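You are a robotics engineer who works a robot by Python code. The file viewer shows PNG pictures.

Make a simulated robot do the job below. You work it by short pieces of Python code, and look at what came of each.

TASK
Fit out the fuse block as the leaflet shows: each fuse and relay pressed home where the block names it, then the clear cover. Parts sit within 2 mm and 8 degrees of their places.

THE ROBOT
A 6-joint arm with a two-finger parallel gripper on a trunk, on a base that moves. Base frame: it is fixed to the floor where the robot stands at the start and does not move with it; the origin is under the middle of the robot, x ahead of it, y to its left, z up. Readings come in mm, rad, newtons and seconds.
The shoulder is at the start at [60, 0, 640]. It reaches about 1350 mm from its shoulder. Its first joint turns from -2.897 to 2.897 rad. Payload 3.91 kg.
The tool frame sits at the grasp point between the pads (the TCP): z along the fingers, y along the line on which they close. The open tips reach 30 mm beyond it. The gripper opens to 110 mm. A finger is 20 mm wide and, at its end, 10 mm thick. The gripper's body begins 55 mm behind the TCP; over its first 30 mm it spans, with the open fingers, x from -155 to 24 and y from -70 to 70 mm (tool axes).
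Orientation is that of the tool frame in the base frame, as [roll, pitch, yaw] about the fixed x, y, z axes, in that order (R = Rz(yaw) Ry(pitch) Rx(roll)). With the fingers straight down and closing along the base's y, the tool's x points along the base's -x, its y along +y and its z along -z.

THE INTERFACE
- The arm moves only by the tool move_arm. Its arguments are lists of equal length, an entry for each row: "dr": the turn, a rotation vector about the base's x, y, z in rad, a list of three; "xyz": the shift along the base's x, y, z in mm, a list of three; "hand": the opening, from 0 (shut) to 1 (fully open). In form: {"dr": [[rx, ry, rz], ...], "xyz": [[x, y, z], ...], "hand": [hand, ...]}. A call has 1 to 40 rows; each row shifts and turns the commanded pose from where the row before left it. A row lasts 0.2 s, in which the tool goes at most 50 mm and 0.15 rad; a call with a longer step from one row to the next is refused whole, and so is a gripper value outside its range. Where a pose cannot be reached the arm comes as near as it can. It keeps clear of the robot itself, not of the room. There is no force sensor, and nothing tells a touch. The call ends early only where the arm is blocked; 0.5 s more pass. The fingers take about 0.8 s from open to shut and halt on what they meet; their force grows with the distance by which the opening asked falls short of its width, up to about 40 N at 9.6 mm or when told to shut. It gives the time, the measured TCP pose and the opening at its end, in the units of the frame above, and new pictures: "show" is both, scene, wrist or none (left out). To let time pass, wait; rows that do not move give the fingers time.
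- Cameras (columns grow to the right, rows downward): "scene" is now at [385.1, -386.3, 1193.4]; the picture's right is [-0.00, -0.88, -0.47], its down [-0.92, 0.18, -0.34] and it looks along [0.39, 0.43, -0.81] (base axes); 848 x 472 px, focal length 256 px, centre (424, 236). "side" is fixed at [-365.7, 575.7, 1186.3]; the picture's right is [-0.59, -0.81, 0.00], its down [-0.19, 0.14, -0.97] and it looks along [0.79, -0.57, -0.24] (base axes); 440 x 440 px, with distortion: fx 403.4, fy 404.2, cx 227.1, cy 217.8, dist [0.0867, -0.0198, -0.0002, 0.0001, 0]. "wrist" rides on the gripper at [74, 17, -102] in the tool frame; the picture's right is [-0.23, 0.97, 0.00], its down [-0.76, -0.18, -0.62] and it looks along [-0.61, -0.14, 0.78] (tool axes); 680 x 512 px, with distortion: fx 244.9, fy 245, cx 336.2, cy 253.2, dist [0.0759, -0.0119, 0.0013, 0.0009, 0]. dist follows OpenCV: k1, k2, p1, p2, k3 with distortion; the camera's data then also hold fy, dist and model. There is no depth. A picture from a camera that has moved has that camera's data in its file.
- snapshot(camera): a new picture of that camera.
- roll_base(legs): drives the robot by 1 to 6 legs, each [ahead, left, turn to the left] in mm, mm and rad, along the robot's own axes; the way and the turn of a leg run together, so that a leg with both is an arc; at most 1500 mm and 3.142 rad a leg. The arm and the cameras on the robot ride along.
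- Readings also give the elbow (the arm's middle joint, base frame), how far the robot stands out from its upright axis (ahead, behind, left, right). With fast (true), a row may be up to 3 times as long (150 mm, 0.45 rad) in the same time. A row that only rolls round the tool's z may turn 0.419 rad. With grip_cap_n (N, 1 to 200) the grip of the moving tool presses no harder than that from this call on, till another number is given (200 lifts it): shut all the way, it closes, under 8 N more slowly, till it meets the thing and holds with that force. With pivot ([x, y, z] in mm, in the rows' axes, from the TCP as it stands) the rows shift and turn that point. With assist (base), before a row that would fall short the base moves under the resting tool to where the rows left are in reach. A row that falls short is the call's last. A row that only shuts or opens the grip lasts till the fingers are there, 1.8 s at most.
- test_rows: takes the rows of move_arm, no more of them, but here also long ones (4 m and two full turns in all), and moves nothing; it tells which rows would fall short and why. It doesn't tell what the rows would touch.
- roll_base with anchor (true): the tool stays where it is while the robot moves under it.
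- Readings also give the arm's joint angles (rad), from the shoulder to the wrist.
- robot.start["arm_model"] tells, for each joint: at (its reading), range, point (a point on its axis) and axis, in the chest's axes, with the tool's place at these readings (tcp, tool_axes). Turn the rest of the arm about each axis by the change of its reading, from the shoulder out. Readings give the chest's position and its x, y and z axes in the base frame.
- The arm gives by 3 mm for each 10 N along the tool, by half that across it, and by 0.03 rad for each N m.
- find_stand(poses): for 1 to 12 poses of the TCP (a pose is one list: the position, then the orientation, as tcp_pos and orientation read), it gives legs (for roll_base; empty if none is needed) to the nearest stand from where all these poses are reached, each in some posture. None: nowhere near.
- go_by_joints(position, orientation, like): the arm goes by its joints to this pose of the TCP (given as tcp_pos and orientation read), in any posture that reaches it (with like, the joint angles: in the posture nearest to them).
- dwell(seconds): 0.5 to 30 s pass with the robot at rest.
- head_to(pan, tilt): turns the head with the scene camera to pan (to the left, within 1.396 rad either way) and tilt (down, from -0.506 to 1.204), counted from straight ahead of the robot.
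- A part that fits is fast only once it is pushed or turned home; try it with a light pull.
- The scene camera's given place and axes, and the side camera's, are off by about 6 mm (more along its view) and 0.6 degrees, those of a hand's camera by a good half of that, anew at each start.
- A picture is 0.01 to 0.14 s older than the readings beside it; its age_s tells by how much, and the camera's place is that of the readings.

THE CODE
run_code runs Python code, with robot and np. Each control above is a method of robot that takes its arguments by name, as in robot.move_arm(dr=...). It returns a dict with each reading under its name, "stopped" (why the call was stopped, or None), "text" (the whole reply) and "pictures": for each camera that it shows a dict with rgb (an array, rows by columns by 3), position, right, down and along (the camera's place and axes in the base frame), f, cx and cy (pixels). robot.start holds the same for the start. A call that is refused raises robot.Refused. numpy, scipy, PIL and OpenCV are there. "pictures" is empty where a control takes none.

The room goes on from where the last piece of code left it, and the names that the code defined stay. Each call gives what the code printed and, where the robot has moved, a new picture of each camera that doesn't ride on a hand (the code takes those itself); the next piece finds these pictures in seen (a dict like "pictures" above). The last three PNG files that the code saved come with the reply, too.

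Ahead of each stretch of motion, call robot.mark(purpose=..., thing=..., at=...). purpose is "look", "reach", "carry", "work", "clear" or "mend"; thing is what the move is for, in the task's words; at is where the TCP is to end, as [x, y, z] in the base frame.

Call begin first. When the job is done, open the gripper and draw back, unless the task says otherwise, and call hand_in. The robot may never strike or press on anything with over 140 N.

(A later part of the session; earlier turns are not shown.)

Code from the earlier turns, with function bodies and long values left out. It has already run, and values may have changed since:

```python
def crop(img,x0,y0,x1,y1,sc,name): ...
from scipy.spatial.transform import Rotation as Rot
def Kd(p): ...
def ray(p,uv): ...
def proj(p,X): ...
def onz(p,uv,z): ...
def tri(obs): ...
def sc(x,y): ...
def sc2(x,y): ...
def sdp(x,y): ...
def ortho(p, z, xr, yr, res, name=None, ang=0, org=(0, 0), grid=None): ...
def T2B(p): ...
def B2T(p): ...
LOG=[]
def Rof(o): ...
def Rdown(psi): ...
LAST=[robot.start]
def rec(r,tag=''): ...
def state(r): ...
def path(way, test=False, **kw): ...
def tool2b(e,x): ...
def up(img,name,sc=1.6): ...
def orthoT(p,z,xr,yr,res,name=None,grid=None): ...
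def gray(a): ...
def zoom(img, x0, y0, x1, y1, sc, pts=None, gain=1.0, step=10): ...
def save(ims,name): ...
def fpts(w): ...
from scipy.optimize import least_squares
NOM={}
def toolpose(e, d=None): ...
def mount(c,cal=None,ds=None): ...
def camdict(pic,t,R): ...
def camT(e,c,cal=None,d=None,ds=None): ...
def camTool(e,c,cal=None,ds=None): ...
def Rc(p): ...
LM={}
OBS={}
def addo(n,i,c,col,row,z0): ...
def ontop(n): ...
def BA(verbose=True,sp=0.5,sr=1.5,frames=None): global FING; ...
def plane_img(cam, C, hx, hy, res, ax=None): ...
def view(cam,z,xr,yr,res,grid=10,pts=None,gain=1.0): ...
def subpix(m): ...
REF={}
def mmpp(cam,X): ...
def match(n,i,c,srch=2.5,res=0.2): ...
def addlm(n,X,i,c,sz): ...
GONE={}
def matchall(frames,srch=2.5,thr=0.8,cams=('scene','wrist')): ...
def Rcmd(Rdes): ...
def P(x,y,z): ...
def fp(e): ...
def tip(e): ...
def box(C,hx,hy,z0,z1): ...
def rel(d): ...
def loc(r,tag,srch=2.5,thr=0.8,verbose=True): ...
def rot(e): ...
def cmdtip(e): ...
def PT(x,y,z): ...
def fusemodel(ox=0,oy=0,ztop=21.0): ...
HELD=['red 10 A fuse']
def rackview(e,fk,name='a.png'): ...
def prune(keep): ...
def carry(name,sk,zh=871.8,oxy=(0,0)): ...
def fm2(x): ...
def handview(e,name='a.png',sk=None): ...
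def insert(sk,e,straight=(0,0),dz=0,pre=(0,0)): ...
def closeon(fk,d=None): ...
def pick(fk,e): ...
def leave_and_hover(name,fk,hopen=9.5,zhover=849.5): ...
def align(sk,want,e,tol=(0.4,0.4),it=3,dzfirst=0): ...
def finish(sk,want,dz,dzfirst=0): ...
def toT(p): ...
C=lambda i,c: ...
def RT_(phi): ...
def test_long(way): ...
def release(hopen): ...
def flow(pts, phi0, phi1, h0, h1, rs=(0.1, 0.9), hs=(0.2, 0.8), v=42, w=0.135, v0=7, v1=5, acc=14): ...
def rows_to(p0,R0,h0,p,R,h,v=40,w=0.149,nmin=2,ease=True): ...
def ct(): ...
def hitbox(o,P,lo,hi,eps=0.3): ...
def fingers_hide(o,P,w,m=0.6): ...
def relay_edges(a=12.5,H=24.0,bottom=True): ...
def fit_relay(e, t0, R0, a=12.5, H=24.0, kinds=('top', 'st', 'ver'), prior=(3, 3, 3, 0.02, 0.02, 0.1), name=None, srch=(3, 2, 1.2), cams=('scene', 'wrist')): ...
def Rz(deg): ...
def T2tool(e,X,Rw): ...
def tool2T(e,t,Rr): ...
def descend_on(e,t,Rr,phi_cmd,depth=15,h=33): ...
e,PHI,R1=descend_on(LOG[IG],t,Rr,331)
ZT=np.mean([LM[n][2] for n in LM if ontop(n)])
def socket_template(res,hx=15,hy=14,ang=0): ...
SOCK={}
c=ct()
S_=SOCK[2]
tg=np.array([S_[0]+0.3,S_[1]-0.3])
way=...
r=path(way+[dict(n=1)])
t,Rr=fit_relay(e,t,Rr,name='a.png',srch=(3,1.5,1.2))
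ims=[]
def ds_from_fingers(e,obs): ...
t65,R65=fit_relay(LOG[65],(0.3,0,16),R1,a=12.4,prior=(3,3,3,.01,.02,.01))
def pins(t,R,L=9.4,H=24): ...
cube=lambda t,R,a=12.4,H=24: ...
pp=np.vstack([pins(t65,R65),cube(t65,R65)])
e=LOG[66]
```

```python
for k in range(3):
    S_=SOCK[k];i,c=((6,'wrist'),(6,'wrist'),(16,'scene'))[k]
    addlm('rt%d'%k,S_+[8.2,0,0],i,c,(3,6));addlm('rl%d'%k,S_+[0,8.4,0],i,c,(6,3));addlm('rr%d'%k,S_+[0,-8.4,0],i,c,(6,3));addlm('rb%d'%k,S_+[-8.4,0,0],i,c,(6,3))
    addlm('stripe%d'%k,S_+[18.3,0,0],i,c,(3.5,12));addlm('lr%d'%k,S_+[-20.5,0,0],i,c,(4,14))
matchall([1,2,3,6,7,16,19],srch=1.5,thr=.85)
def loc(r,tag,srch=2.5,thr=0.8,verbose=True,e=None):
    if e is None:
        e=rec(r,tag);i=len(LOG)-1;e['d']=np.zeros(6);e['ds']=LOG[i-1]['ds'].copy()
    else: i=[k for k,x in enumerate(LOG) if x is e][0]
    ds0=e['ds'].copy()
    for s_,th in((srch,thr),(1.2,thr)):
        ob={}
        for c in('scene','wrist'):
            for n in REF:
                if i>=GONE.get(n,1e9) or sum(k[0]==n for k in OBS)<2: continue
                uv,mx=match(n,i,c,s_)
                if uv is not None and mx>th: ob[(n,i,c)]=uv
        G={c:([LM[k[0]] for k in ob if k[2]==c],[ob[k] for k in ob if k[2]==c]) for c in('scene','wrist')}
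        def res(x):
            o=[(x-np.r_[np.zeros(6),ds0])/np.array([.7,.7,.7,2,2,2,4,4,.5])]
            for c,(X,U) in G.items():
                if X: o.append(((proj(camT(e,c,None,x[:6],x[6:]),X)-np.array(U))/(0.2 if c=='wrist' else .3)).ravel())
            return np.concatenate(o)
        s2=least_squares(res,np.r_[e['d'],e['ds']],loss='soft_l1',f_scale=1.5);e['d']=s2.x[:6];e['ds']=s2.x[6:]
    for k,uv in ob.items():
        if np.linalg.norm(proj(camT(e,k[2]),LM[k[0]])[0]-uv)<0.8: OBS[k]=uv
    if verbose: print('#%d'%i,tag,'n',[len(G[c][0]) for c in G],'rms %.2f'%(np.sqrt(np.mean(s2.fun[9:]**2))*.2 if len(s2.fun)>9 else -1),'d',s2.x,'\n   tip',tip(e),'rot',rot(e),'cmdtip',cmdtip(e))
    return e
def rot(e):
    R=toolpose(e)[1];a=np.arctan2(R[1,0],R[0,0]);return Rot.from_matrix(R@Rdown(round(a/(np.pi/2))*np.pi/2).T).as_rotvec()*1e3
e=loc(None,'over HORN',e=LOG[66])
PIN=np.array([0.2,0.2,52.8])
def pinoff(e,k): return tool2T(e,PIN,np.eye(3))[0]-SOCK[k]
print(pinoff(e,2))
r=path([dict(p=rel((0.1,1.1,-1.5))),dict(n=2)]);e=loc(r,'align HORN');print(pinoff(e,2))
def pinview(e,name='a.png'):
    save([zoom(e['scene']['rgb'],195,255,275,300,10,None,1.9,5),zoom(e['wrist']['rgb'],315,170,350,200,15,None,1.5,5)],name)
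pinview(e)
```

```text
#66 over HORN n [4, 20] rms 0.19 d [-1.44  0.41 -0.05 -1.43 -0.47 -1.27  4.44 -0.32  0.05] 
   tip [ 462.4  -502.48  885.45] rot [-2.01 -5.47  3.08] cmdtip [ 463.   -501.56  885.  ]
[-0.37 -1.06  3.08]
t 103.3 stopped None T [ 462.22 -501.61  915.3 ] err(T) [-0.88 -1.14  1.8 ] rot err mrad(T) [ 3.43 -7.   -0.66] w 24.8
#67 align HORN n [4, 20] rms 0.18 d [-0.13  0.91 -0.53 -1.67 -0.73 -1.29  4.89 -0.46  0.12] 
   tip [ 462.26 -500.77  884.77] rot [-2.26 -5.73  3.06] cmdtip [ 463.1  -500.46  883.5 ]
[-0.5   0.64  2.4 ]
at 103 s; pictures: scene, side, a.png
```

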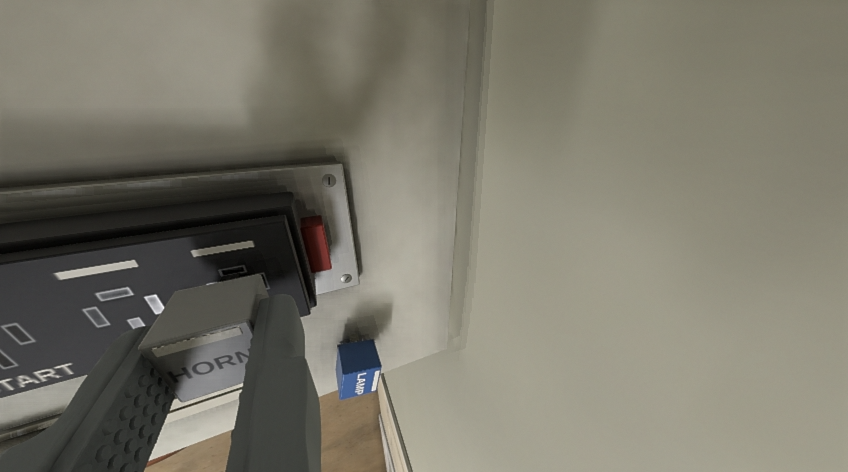

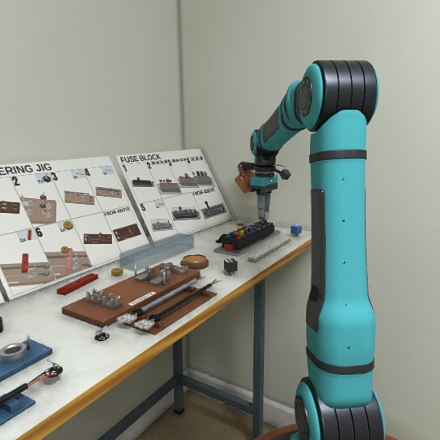

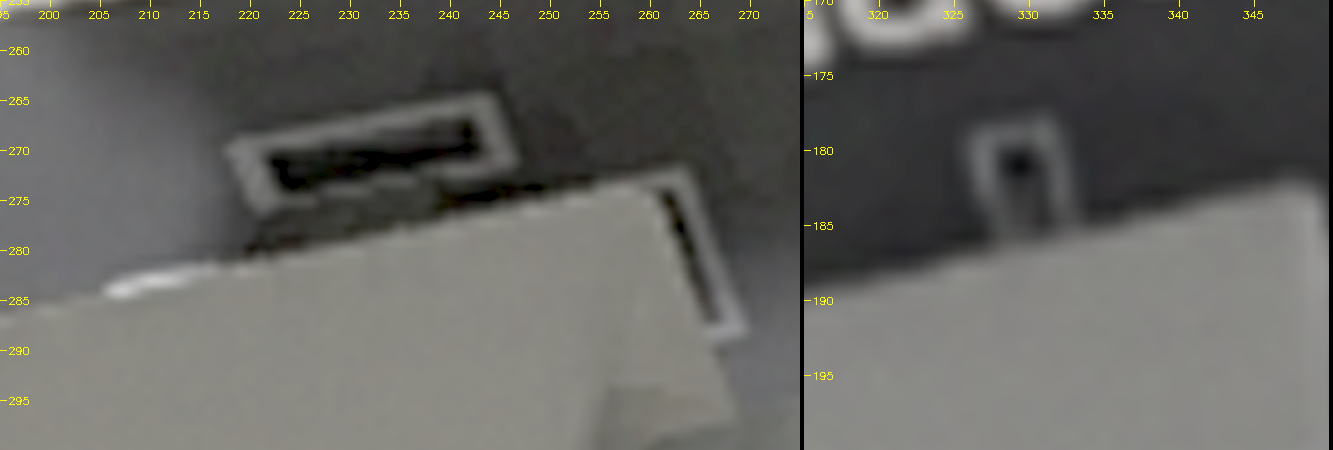

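```python
robot.mark(purpose='work',thing='HORN relay',at=list(T2B((SOCK[2][0],SOCK[2][1],900.5))))
r=path([dict(p=rel((0.3,-0.4,-0.8))),dict(p=rel((0.3,-0.4,-9)),n=4),dict(n=1)]);e=loc(r,'in HORN');print(pinoff(e,2),'act-cmd',tip(e)-cmdtip(e))
pinview(e)
```

```text
t 104.7 stopped None T [ 463.42 -500.47  907.9 ] err(T) [0.03 0.39 3.4 ] rot err mrad(T) [ 3.44 -8.   -0.66] w 24.8
#68 in HORN n [4, 19] rms 0.18 d [-0.97 -0.53  0.38 -1.19 -1.47 -0.58  4.74  0.34  0.18] 
   tip [ 462.68 -501.05  878.28] rot [-1.77 -7.47  3.77] cmdtip [ 463.4  -500.86  874.5 ]
[-0.05  0.37 -4.09] act-cmd [-0.72 -0.19  3.78]
at 105 s; pictures: scene, side, a.png
```

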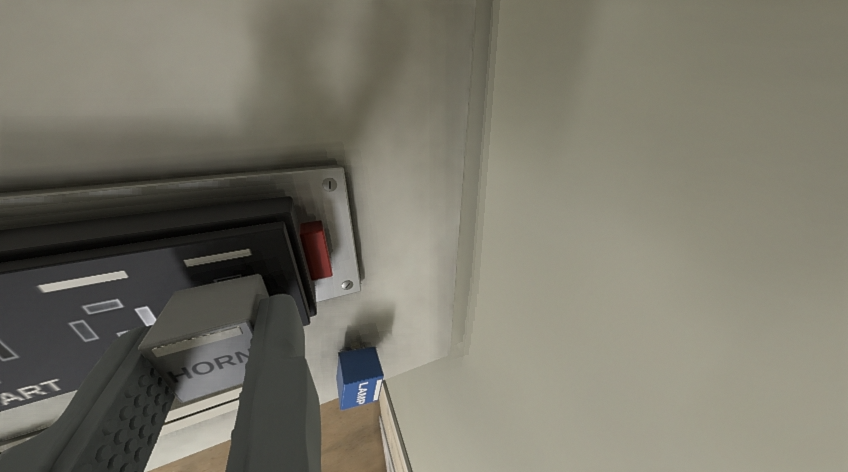

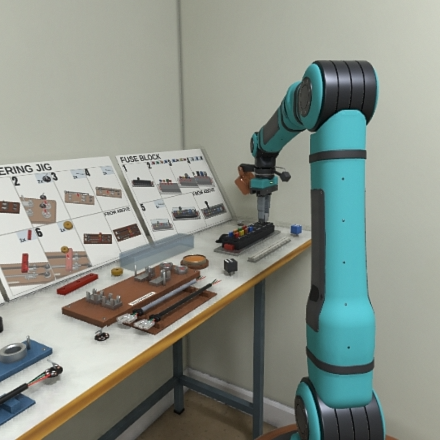

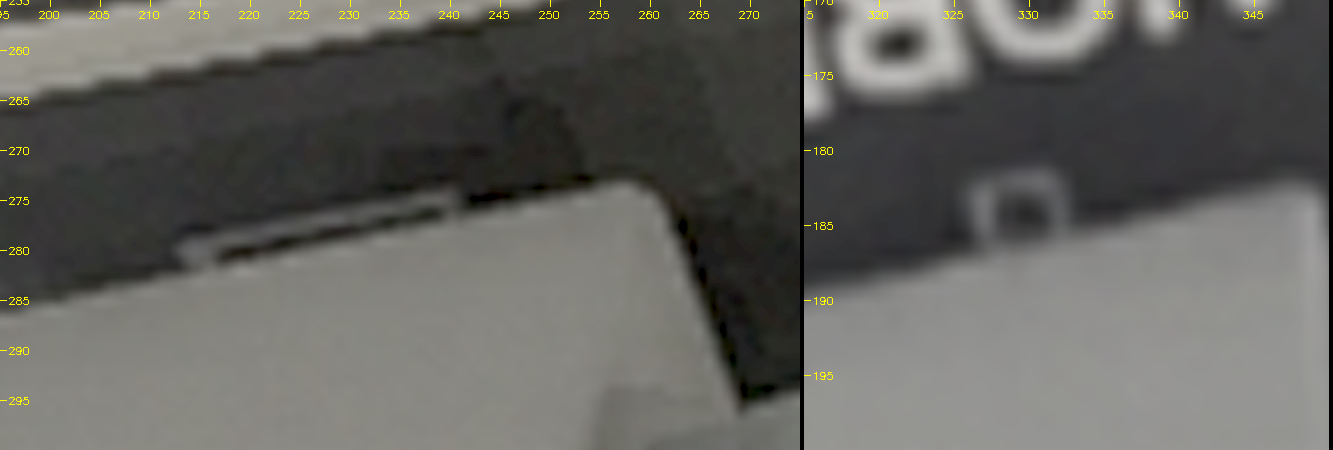

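```python
r=path([dict(p=rel((0,0,-13)),n=5),dict(n=1)]);e=loc(r,'home HORN');print(pinoff(e,2),'act-cmd',tip(e)-cmdtip(e))
t,Rr=fit_relay(e,(0.1,0,16),R1,a=12.4,H=25,prior=(3,3,3,.01,.02,.01),name='a.png',kinds=('top','st','ver','bot'))
print('top over block',tool2T(e,t,Rr)[0]-SOCK[2])
```

```text
t 105.9 stopped None T [ 462.83 -500.88  901.6 ] err(T) [-0.57 -0.02 10.1 ] rot err mrad(T) [ -1.56 -10.02  -1.67] w 24.8
#69 home HORN n [3, 19] rms 0.19 d [-0.56  0.09 -0.31 -1.92 -0.89 -0.57  5.25 -0.55  0.33] 
   tip [ 462.54 -501.02  871.29] rot [-7.51 -8.9   2.76] cmdtip [ 463.4  -500.86  861.5 ]
[ -0.16   0.27 -11.08] act-cmd [-0.86 -0.15  9.79]
relay in tool [-0.12  0.38 16.66] stripe dir [-999.82  -18.52   -3.25] up [   3.27   -1.25 -999.99] n [119, 123] rms 0.51
top over block [-0.16  0.73 25.06]
at 106 s; pictures: scene, side, a.png
```

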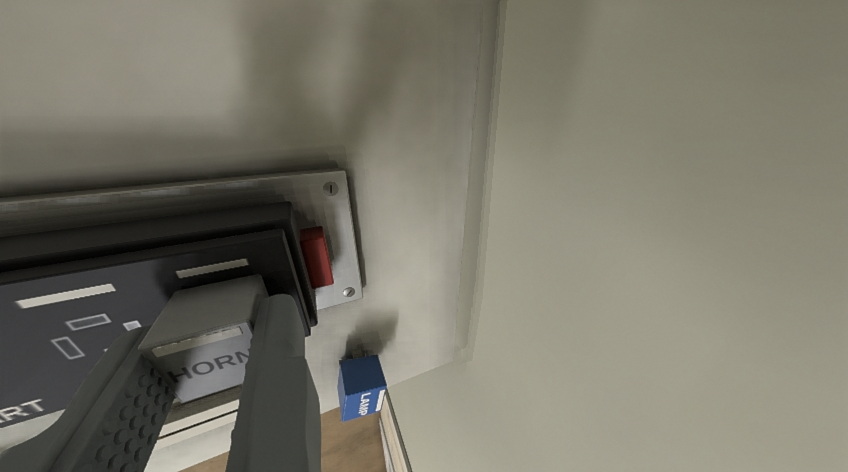

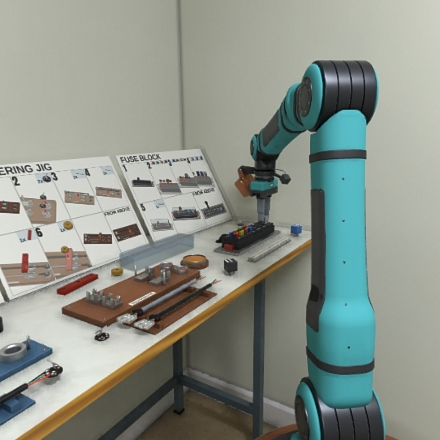

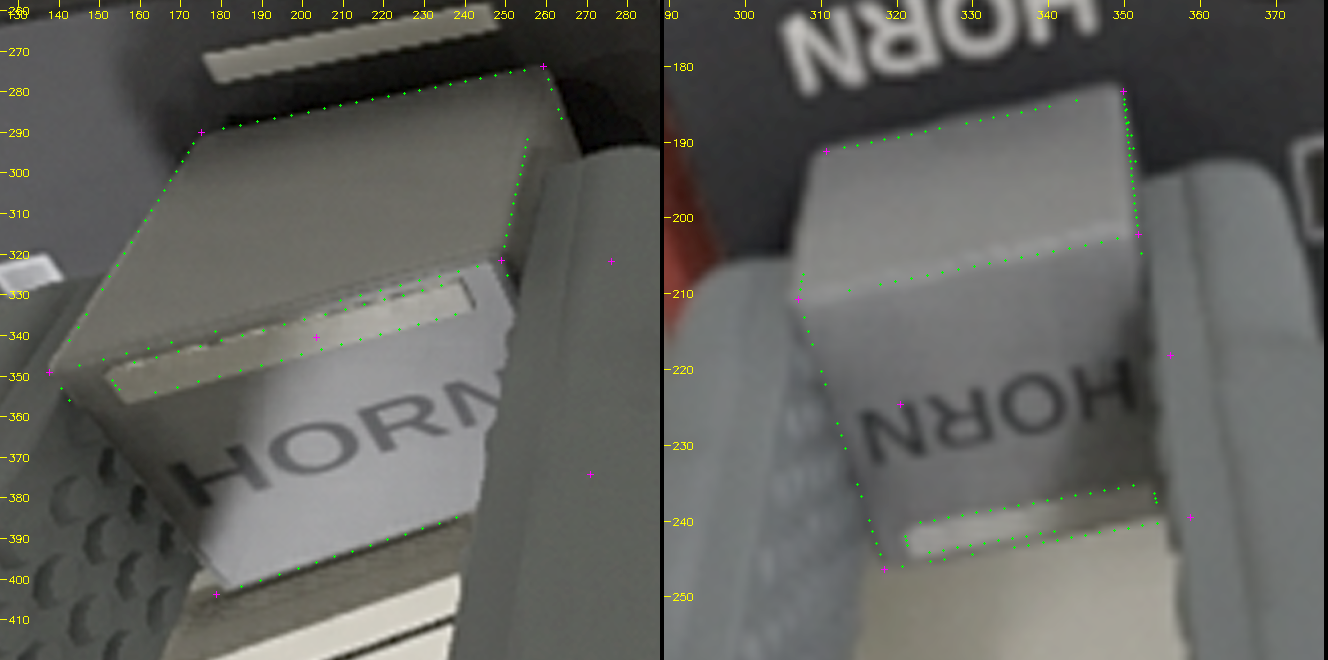

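```python
GONE.update({n:68 for n in('r2','rt2','rl2','rr2','rb2')})
print(LAST[0]['stands out'],LAST[0]['tcp_pos'])
release(33);c=ct();XB=LM['BLUE']
robot.mark(purpose='reach',thing='LAMP relay',at=list(T2B((XB[0],XB[1],871))))
tg=XB[:2]+[0.8,0.3]
way=flow([c,c+[0,0,18],c+[-14,-4,30],(*(tg+[25,8]),897),(*(tg+[2,1]),880),(*tg,868)],180.23,167.4,33,38,rs=(0.2,0.8),hs=(0.3,0.7))
print(len(way));r=path(way+[dict(n=1)]);print(r['stands out'])
e=loc(r,'over LAMP relay',srch=3);IB=len(LOG)-1
t,Rr=fit_relay(e,*T2tool(e,XB,Rz(-102.6)),a=12.4,H=25,name='a.png',kinds=('top','st','ver','bot'),srch=(4,2,1.2))
print(tool2T(e,t,Rr)[0])
```

```text
[733.0, 305.0, 305.0, 360.0] [614.2, -296.4, 901.6]
t 106.8 stopped None T [ 462.78 -500.75  899.7 ] err(T) [-0.62  0.11 -1.29] rot err mrad(T) [ 1.41 -2.01 -1.66] w 32.9
7
t 108.6 stopped None T [ 363.16 -541.37  897.7 ] err(T) [-0.11  0.16 -0.3 ] rot err mrad(T) [ 1.8  -4.58  0.26] w 37.8
[653.0, 305.0, 305.0, 436.0]
#70 over LAMP relay n [0, 6] rms 0.14 d [ 0.73 -0.05 -0.16 -1.49  0.86  0.08  5.25 -0.55  0.33] 
   tip [ 363.93 -541.53  867.54] rot [  -3.49   -2.12 -218.57] cmdtip [ 363.27 -541.52  868.  ]
relay in tool [ 0.27 -0.01 42.32] stripe dir [  13.32 -999.65  -23.  ] up [  10.74   23.14 -999.67] n [188, 200] rms 0.44
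[ 363.7  -541.52  855.21]
at 109 s; pictures: scene, side, a.png
```

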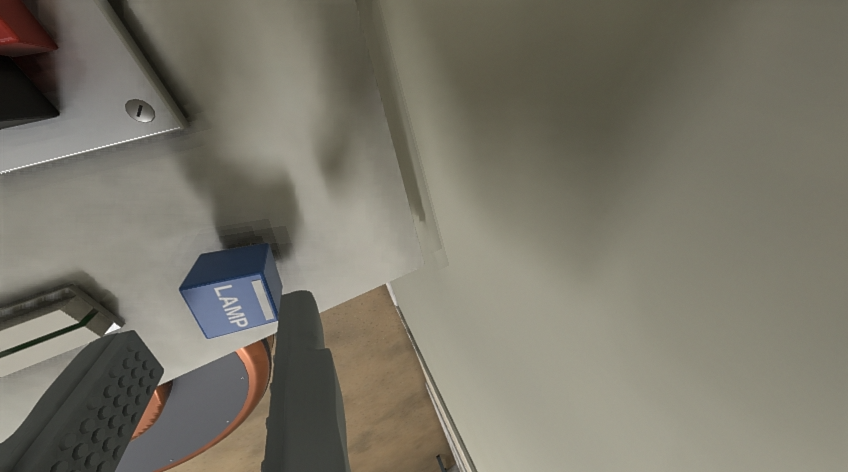

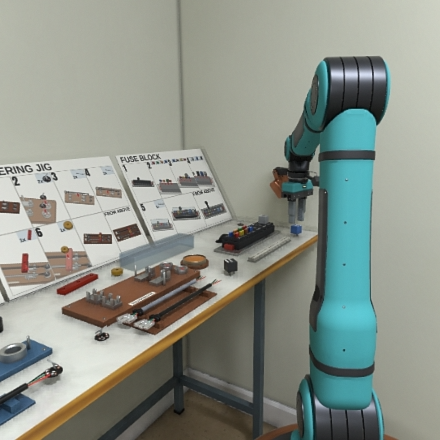

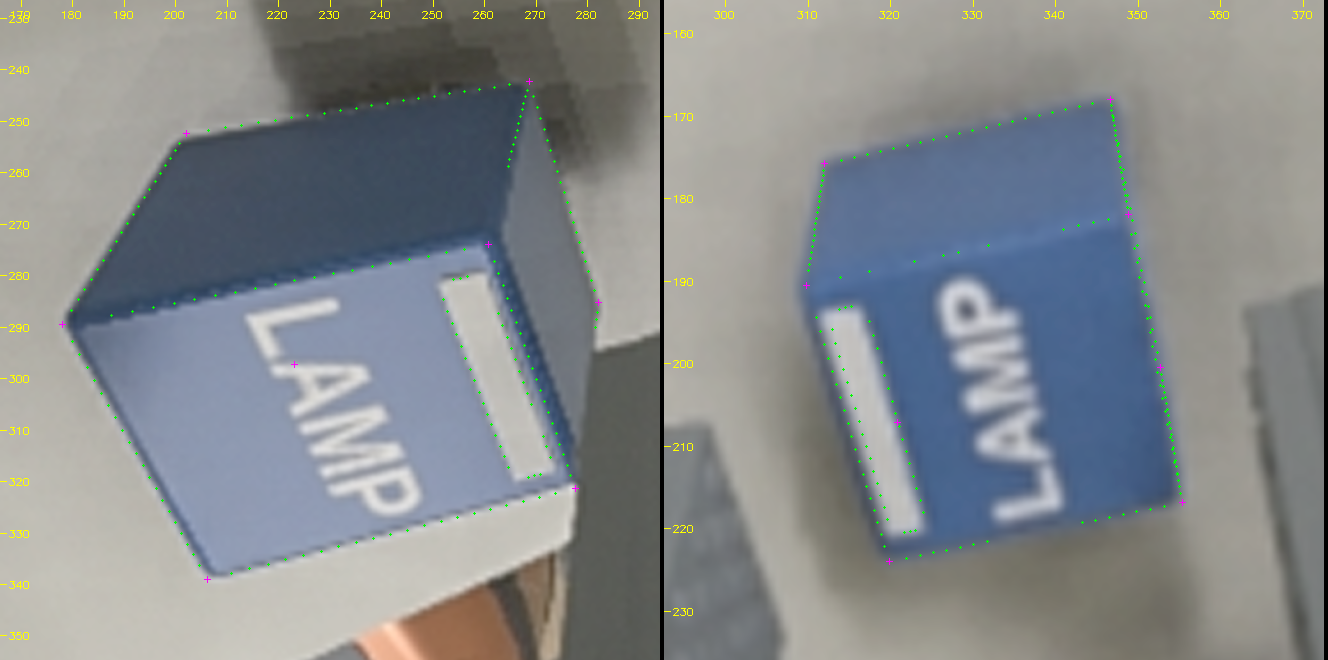

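```python
R2=Rot.from_euler('z',-90,degrees=True).as_matrix()@np.diag([1,-1,-1.])
p,R=toolpose(e);dT=R@(t-np.array([0,0,15.]))
r=path([dict(p=rel(dT*[1,1,.35]),h=36),dict(p=rel(dT*[1,1,.8]),h=33),dict(p=rel(dT),h=32),dict(n=1)])
e=loc(r,'down LAMP',verbose=False)
t,Rr=fit_relay(e,(0,0,15.5),R2,a=12.4,H=25,kinds=('top','st','ver','bot'),srch=(5,2,1.2),prior=(3,3,3,.01,.01,.03),name='b.png')
if abs(t[1])<1.6 and abs(t[0])<2.5:
    r=path([dict(h=0)]);e=loc(r,'closed LAMP',verbose=False)
    t,Rr=fit_relay(e,t*[1,0,1],R2,a=12.4,H=25,kinds=('top','st','ver','bot'),srch=(3,2,1.2),prior=(3,3,3,.01,.01,.02))
    if 23<r['width']<26:
        HELD[0]='LAMP relay';c=ct();S_=SOCK[1]
        robot.mark(purpose='carry',thing='LAMP relay',at=list(T2B((S_[0],S_[1],900.5))))
        tg=np.array([S_[0]+0.4,S_[1]-0.6])
        way=flow([c,c+[0,0,22],c+[4,22,55],(410,-470,920),(*(tg+[-8,1]),914),(*tg,898),(*tg,884.5+(t[2]-16.6))],167.4,270.23,0,0,rs=(0.2,0.85))
        print(len(way));r=path(way+[dict(n=1)])
        e=loc(r,'over LAMP',srch=3.5)
        t,Rr=fit_relay(e,t,R2,a=12.4,H=25,kinds=('top','st','ver','bot'),srch=(3,2,1.2),prior=(3,3,3,.01,.01,.02),name='a.png')
        PIN=t+[0,0,36];print(pinoff(e,1))
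```

```text
t 109.7 stopped None T [ 363.89 -543.05  871.9 ] err(T) [ 0.83 -1.48  1.23] rot err mrad(T) [ 3.21 -2.85  0.26] w 32.7
relay in tool [-0.58  0.75 15.55] stripe dir [  14.71 -999.57  -25.2 ] up [   7.33   25.31 -999.65] n [154, 202] rms 0.50
t 110.2 stopped None T [ 363.67 -543.07  871.6 ] err(T) [ 0.61 -1.5   0.93] rot err mrad(T) [ 2.23 -2.63 -0.74] w 24.8
relay in tool [-0.75  0.23 15.3 ] stripe dir [   8.98 -999.92   -8.33] up [  11.55    8.44 -999.9 ] n [116, 139] rms 0.53
18
t 114.3 stopped None T [ 464.67 -464.85  914.9 ] err(T) [1.73 0.92 1.7 ] rot err mrad(T) [ 3.   -2.6  -2.46] w 24.8
#73 over LAMP n [10, 4] rms 0.26 d [-1.44 -0.28 -0.99 -1.22 -1.21  1.06  0.62  0.96  0.17] 
   tip [ 463.28 -465.2   883.91] rot [-2.22 -1.8   3.61] cmdtip [ 462.93 -465.77  883.2 ]
relay in tool [-0.58  0.09 15.49] stripe dir [  -4.7  -999.81  -18.75] up [  13.96   18.68 -999.73] n [112, 129] rms 0.48
[0.7  0.51 2.86]
at 114 s; pictures: scene, side, b.png, a.png
```

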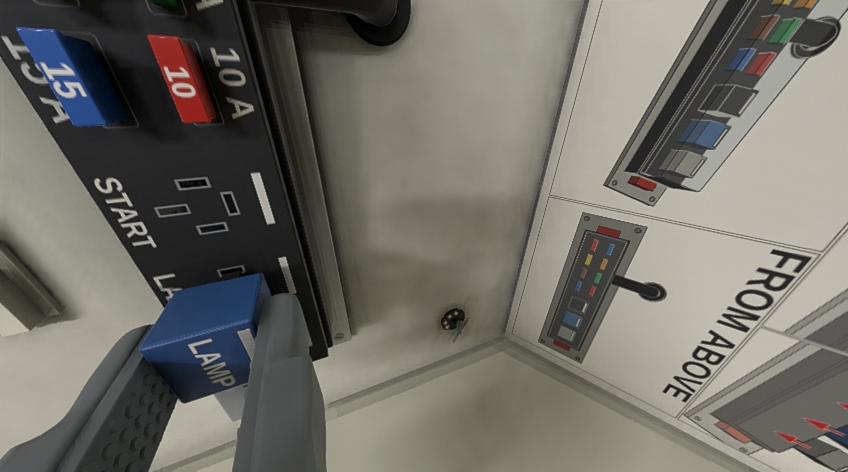

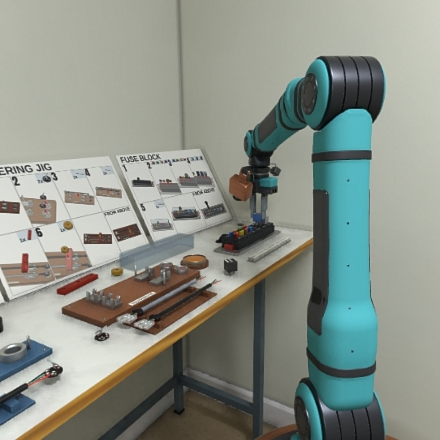

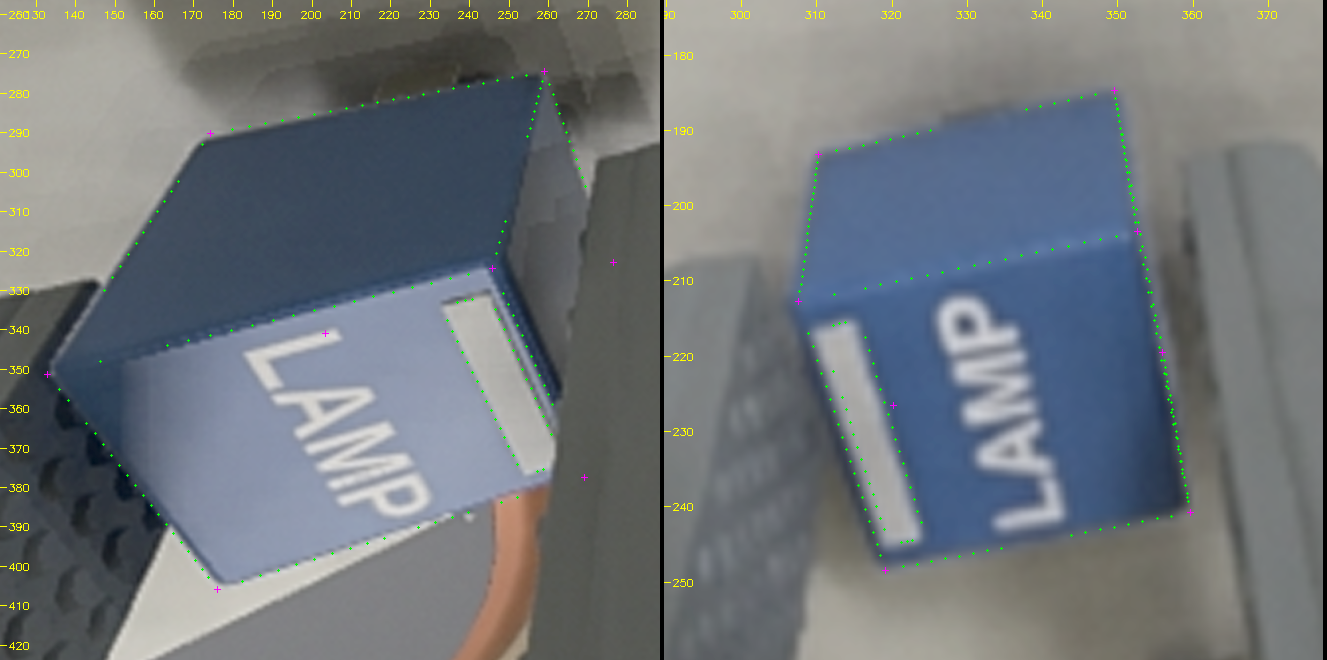

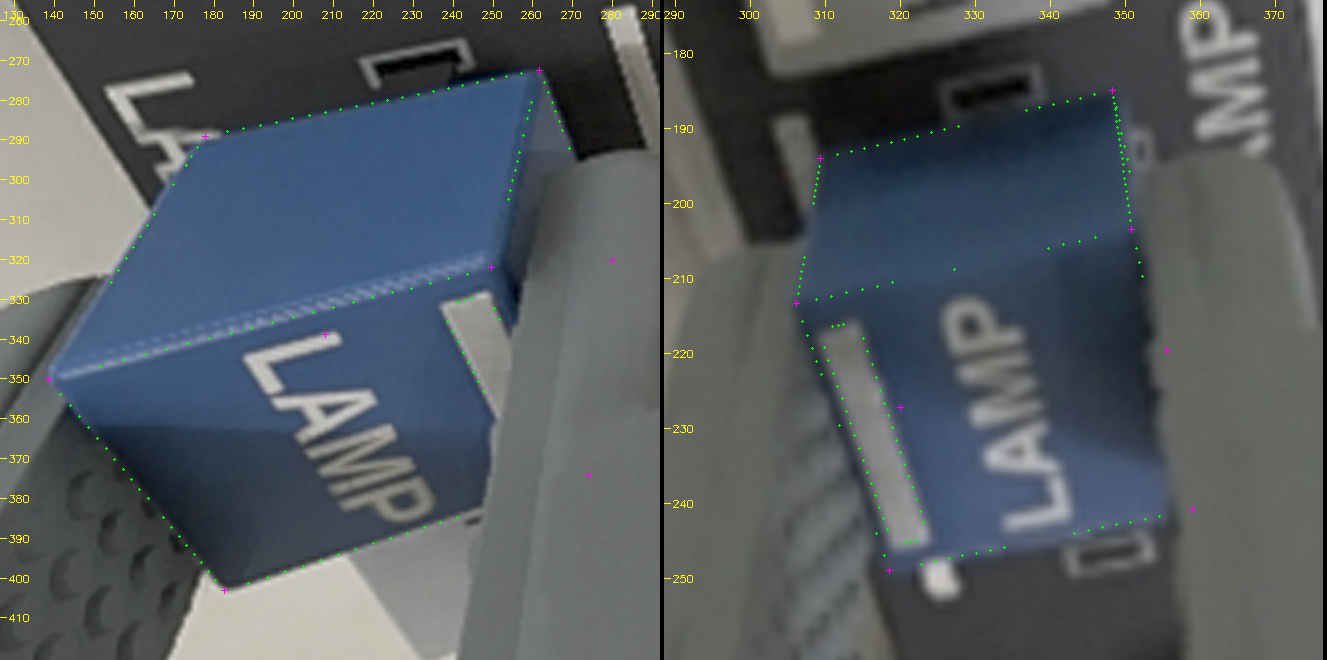

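```python
save([np.vstack([zoom(LOG[i]['scene']['rgb'],165,258,275,300,7.5,None,1.9,5),zoom(LOG[i]['wrist']['rgb'],300,175,360,217,13.75,None,1.7,5)]) for i in(67,73)],'a.png')
e=LOG[73];print(proj(camTool(e,'scene'),fp(e)[0]))
save(zoom(e['scene']['rgb'],245,285,285,315,14,proj(camTool(e,'scene'),fp(e)),1.4,5),'b.png')
```

```text
[[262.81 297.37]]
at 114 s; pictures: a.png, b.png
```

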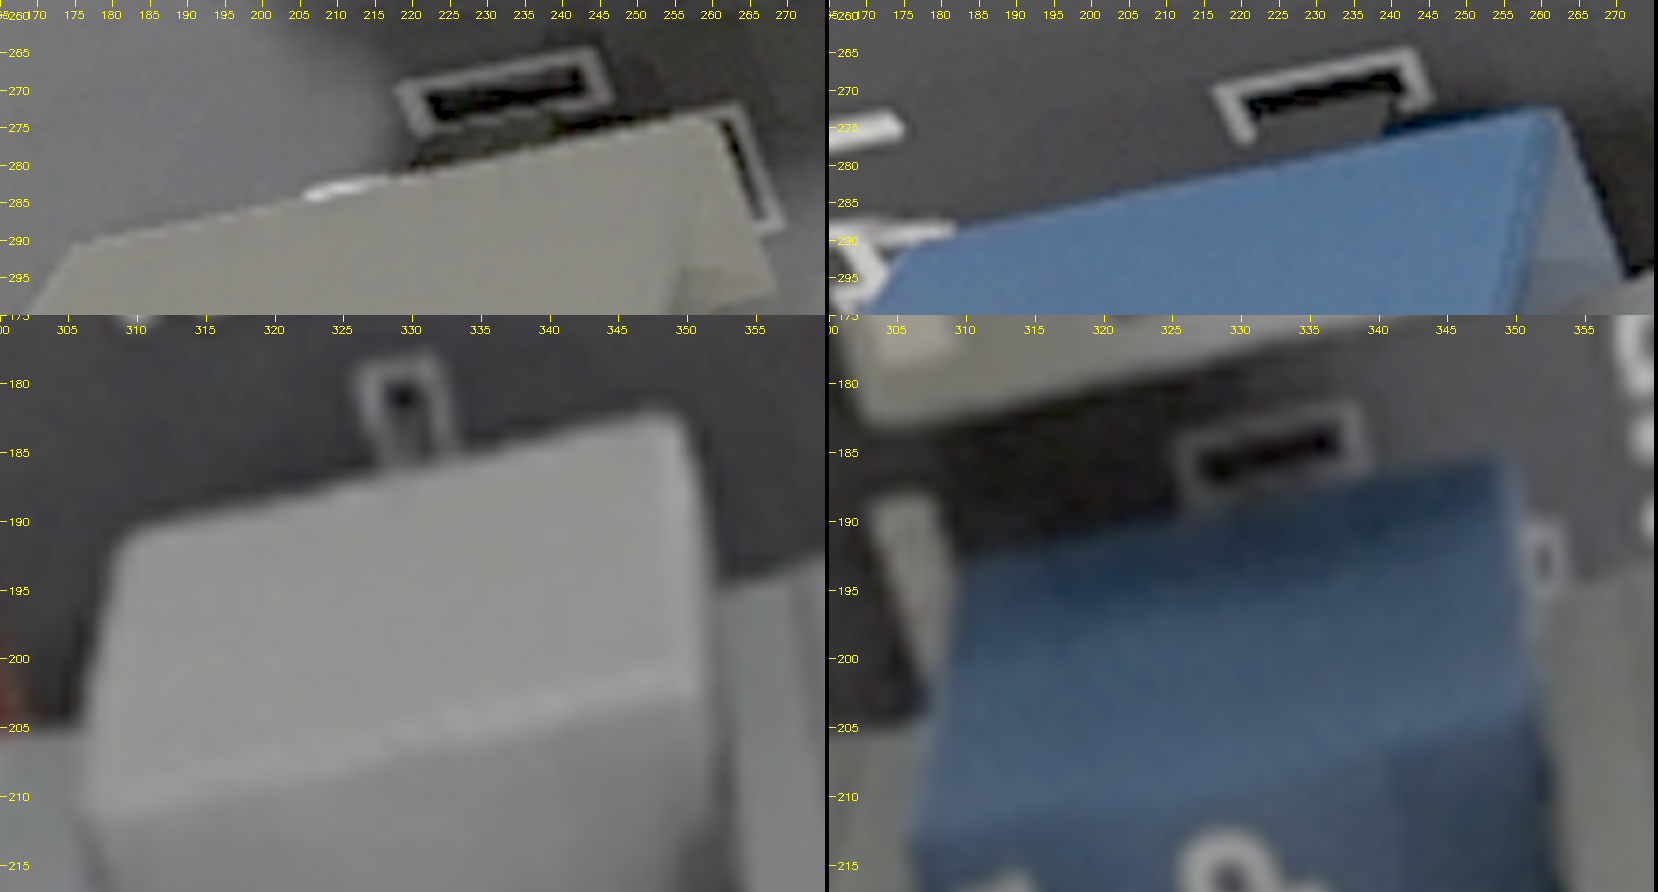

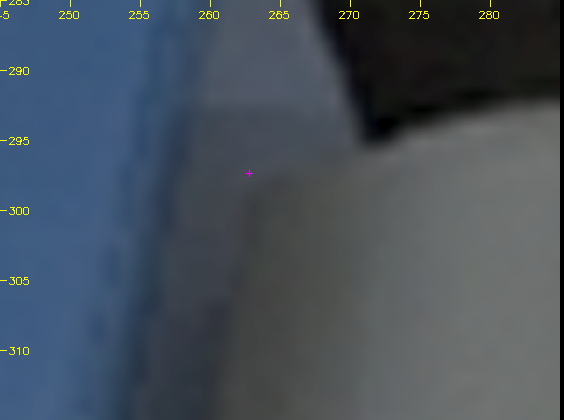

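```python
PIN=np.array([-0.7,-0.15,51.5]);print(pinoff(LOG[-1],1))
def relay_in(k,name,dzfirst=-1.2):
    e=LOG[-1]
    for it in range(3):
        o=pinoff(e,k)
        if (abs(o[:2])<.6).all(): break
        r=path([dict(p=rel((*(-o[:2]*.85),dzfirst if it==0 else 0))),dict(n=2)]);e=loc(r,'align '+name,verbose=False);print(' off',pinoff(e,k),'act-cmd',tip(e)-cmdtip(e))
    o=pinoff(e,k);pinview(e,'b.png')
    if (abs(o[:2])>.7).any(): return False
    robot.mark(purpose='work',thing=name,at=list(T2B((SOCK[k][0],SOCK[k][1],900.5))))
    r=path([dict(p=rel((*(-o[:2]*.6),-0.8))),dict(p=rel((*(-o[:2]*.6),-o[2]-7)),n=4),dict(n=1)]);e=loc(r,'in '+name,verbose=False);o=pinoff(e,k);print(' in',o,'act-cmd',tip(e)-cmdtip(e))
    GONE.update({n+str(k):len(LOG) for n in('r','rt','rl','rr','rb')})
    if o[2]>-2.5: return False
    r=path([dict(p=rel((0,0,-13)),n=5),dict(n=1)]);e=loc(r,'home '+name,verbose=False);print(' home',pinoff(e,k),'act-cmd',tip(e)-cmdtip(e))
    t,Rr=fit_relay(e,PIN-[0,0,36],R2,a=12.4,H=25,prior=(3,3,3,.01,.02,.01),name='a.png',kinds=('top','st','ver','bot'))
    print('top over block',tool2T(e,t,Rr)[0]-SOCK[k]);return True
print(relay_in(1,'LAMP relay'))
```

```text
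[0.94 0.63 2.84]
t 115.0 stopped None T [ 462.51 -464.86  912.9 ] err(T) [0.38 1.44 0.9 ] rot err mrad(T) [ 3.   -2.6  -4.46] w 24.8
 off [-0.6   0.59  1.33] act-cmd [-0.39  1.07  0.4 ]
t 115.7 stopped None T [ 462.15 -466.86  912.9 ] err(T) [-0.49 -0.06  0.9 ] rot err mrad(T) [ 2.99 -0.42 -4.47] w 24.8
 off [-0.09 -0.6   1.8 ] act-cmd [-0.35  0.37  0.87]
t 117.1 stopped None T [ 463.74 -466.09  907.4 ] err(T) [1.04 0.35 4.2 ] rot err mrad(T) [ 0.99 -0.42 -4.47] w 24.8
 in [ 0.02 -0.   -4.3 ] act-cmd [-0.28  0.63  3.58]
t 118.3 stopped None T [ 463.37 -466.49  900.6 ] err(T) [ 0.68 -0.04 10.4 ] rot err mrad(T) [ 2.99 -0.41 -2.47] w 24.8
 home [  0.1   -0.23 -11.31] act-cmd [-0.19  0.37  9.56]
relay in tool [-0.72  0.08 15.37] stripe dir [  -3.15 -999.83  -18.12] up [  15.62   18.07 -999.71] n [114, 141] rms 0.49
top over block [-0.09 -0.18 24.82]
True
at 118 s; pictures: scene, side, b.png, a.png
```

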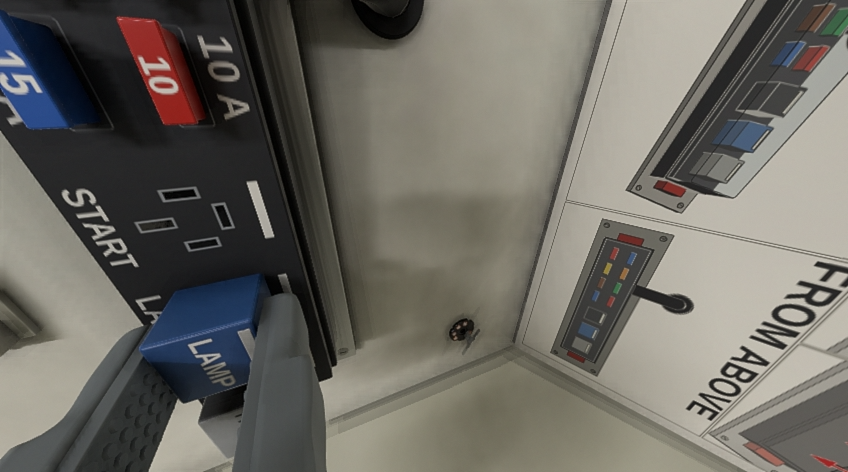

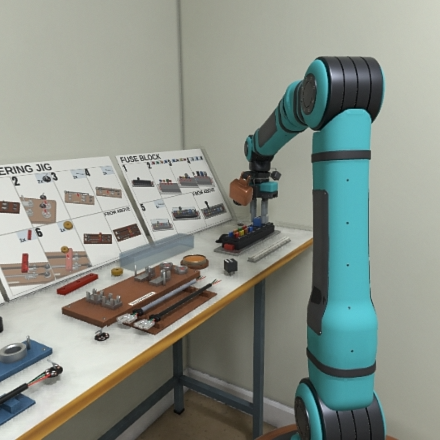

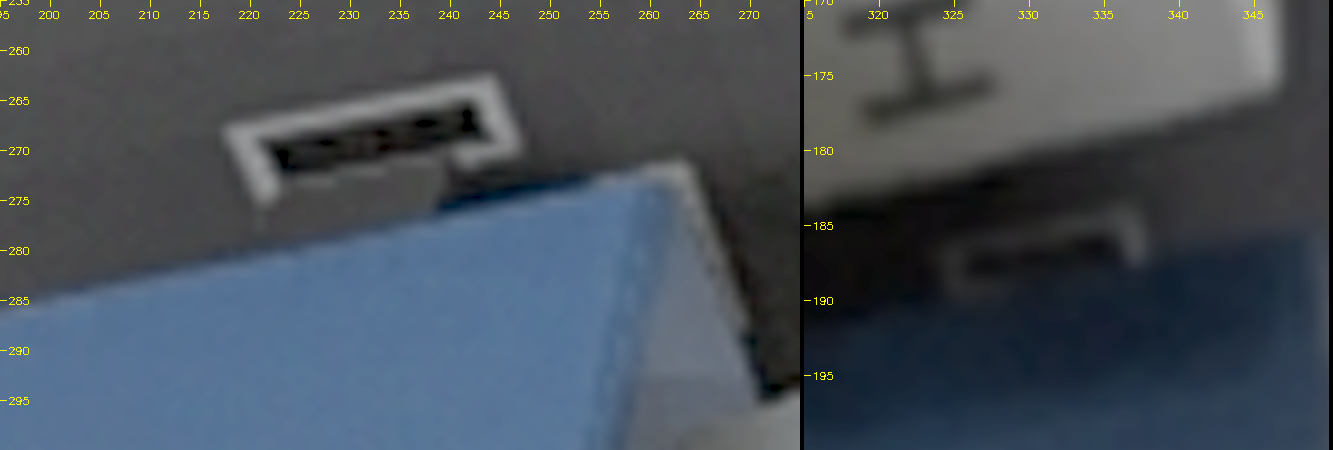

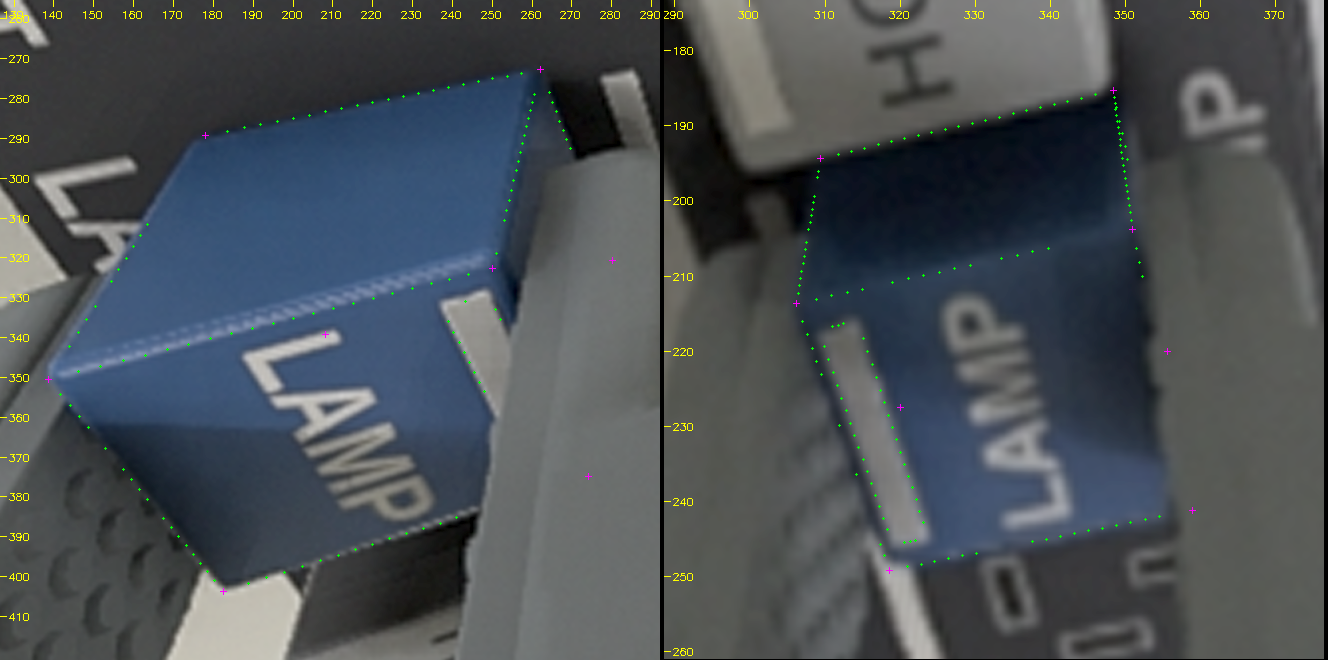

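```python
release(33);c=ct();XK=np.array([365.5,-134.5,855.9])
robot.mark(purpose='reach',thing='START relay',at=list(T2B((XK[0],XK[1],871))))
tg=XK[:2]
way=flow([c,c+[0,0,20],c+[-6,22,36],(400,-260,905),(*(tg+[4,-16]),893),(*tg,874)],270.23,328,33,42,rs=(0.1,0.88),hs=(0.3,0.7))
print(len(way));r=path(way+[dict(n=1)]);print(r['text'])
e=rec(r,'over START relay');e['d']=np.zeros(6);e['ds']=np.array([-.4,-2,0.]);IK=len(LOG)-1
t,Rr=fit_relay(e,*T2tool(e,XK,Rz(60)),a=12.4,H=25,name='a.png',kinds=('top','st','ver','bot'),srch=(8,5,3,1.2))
print(tool2T(e,t,Rr)[0]);up(e['wrist']['rgb'][:300],'b.png',2)
```

```text
t 119.3 stopped None T [ 463.54 -466.88  900.2 ] err(T) [ 0.84 -0.43  0.74] rot err mrad(T) [ 4.99 -0.41 -4.47] w 32.9
13
t 123.2 stopped None T [ 364.79 -135.31  904.6 ] err(T) [-0.71 -0.81  0.6 ] rot err mrad(T) [ 0.86  3.5  -8.74] w 42.0
time_s: 123.2
tcp_pos: [389.0, 7.8, 904.6]
orientation: [3.136, 0.003, -0.191]
width: 42.0
joint angles: [-0.026, -0.445, 0.0, 2.255, -0.003, 1.333, -2.925]
elbow: [-152.7, -5.4, 1196.1]
joints allow a turn about the tool's z of: [5.934, 0.0]
robot x, y, heading: [-0.2, -1.7, -0.002]
stands out: [486.0, 305.0, 305.0, 305.0]
chest position: [59.1, 0.4, 639.7]
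chest axes: [[1.0, 0.0, -0.0009], [0.0, 1.0, 0.0], [0.0009, 0.0, 1.0]]
head pan, tilt: [-0.4, 0.497]
relay in tool [ 2.21  0.35 48.21] stripe dir [  29.02 -999.53   -9.95] up [  -2.7     9.87 -999.95] n [157, 200] rms 0.46
[ 366.2  -136.94  856.38]
at 123 s; pictures: scene, side, a.png, b.png
```

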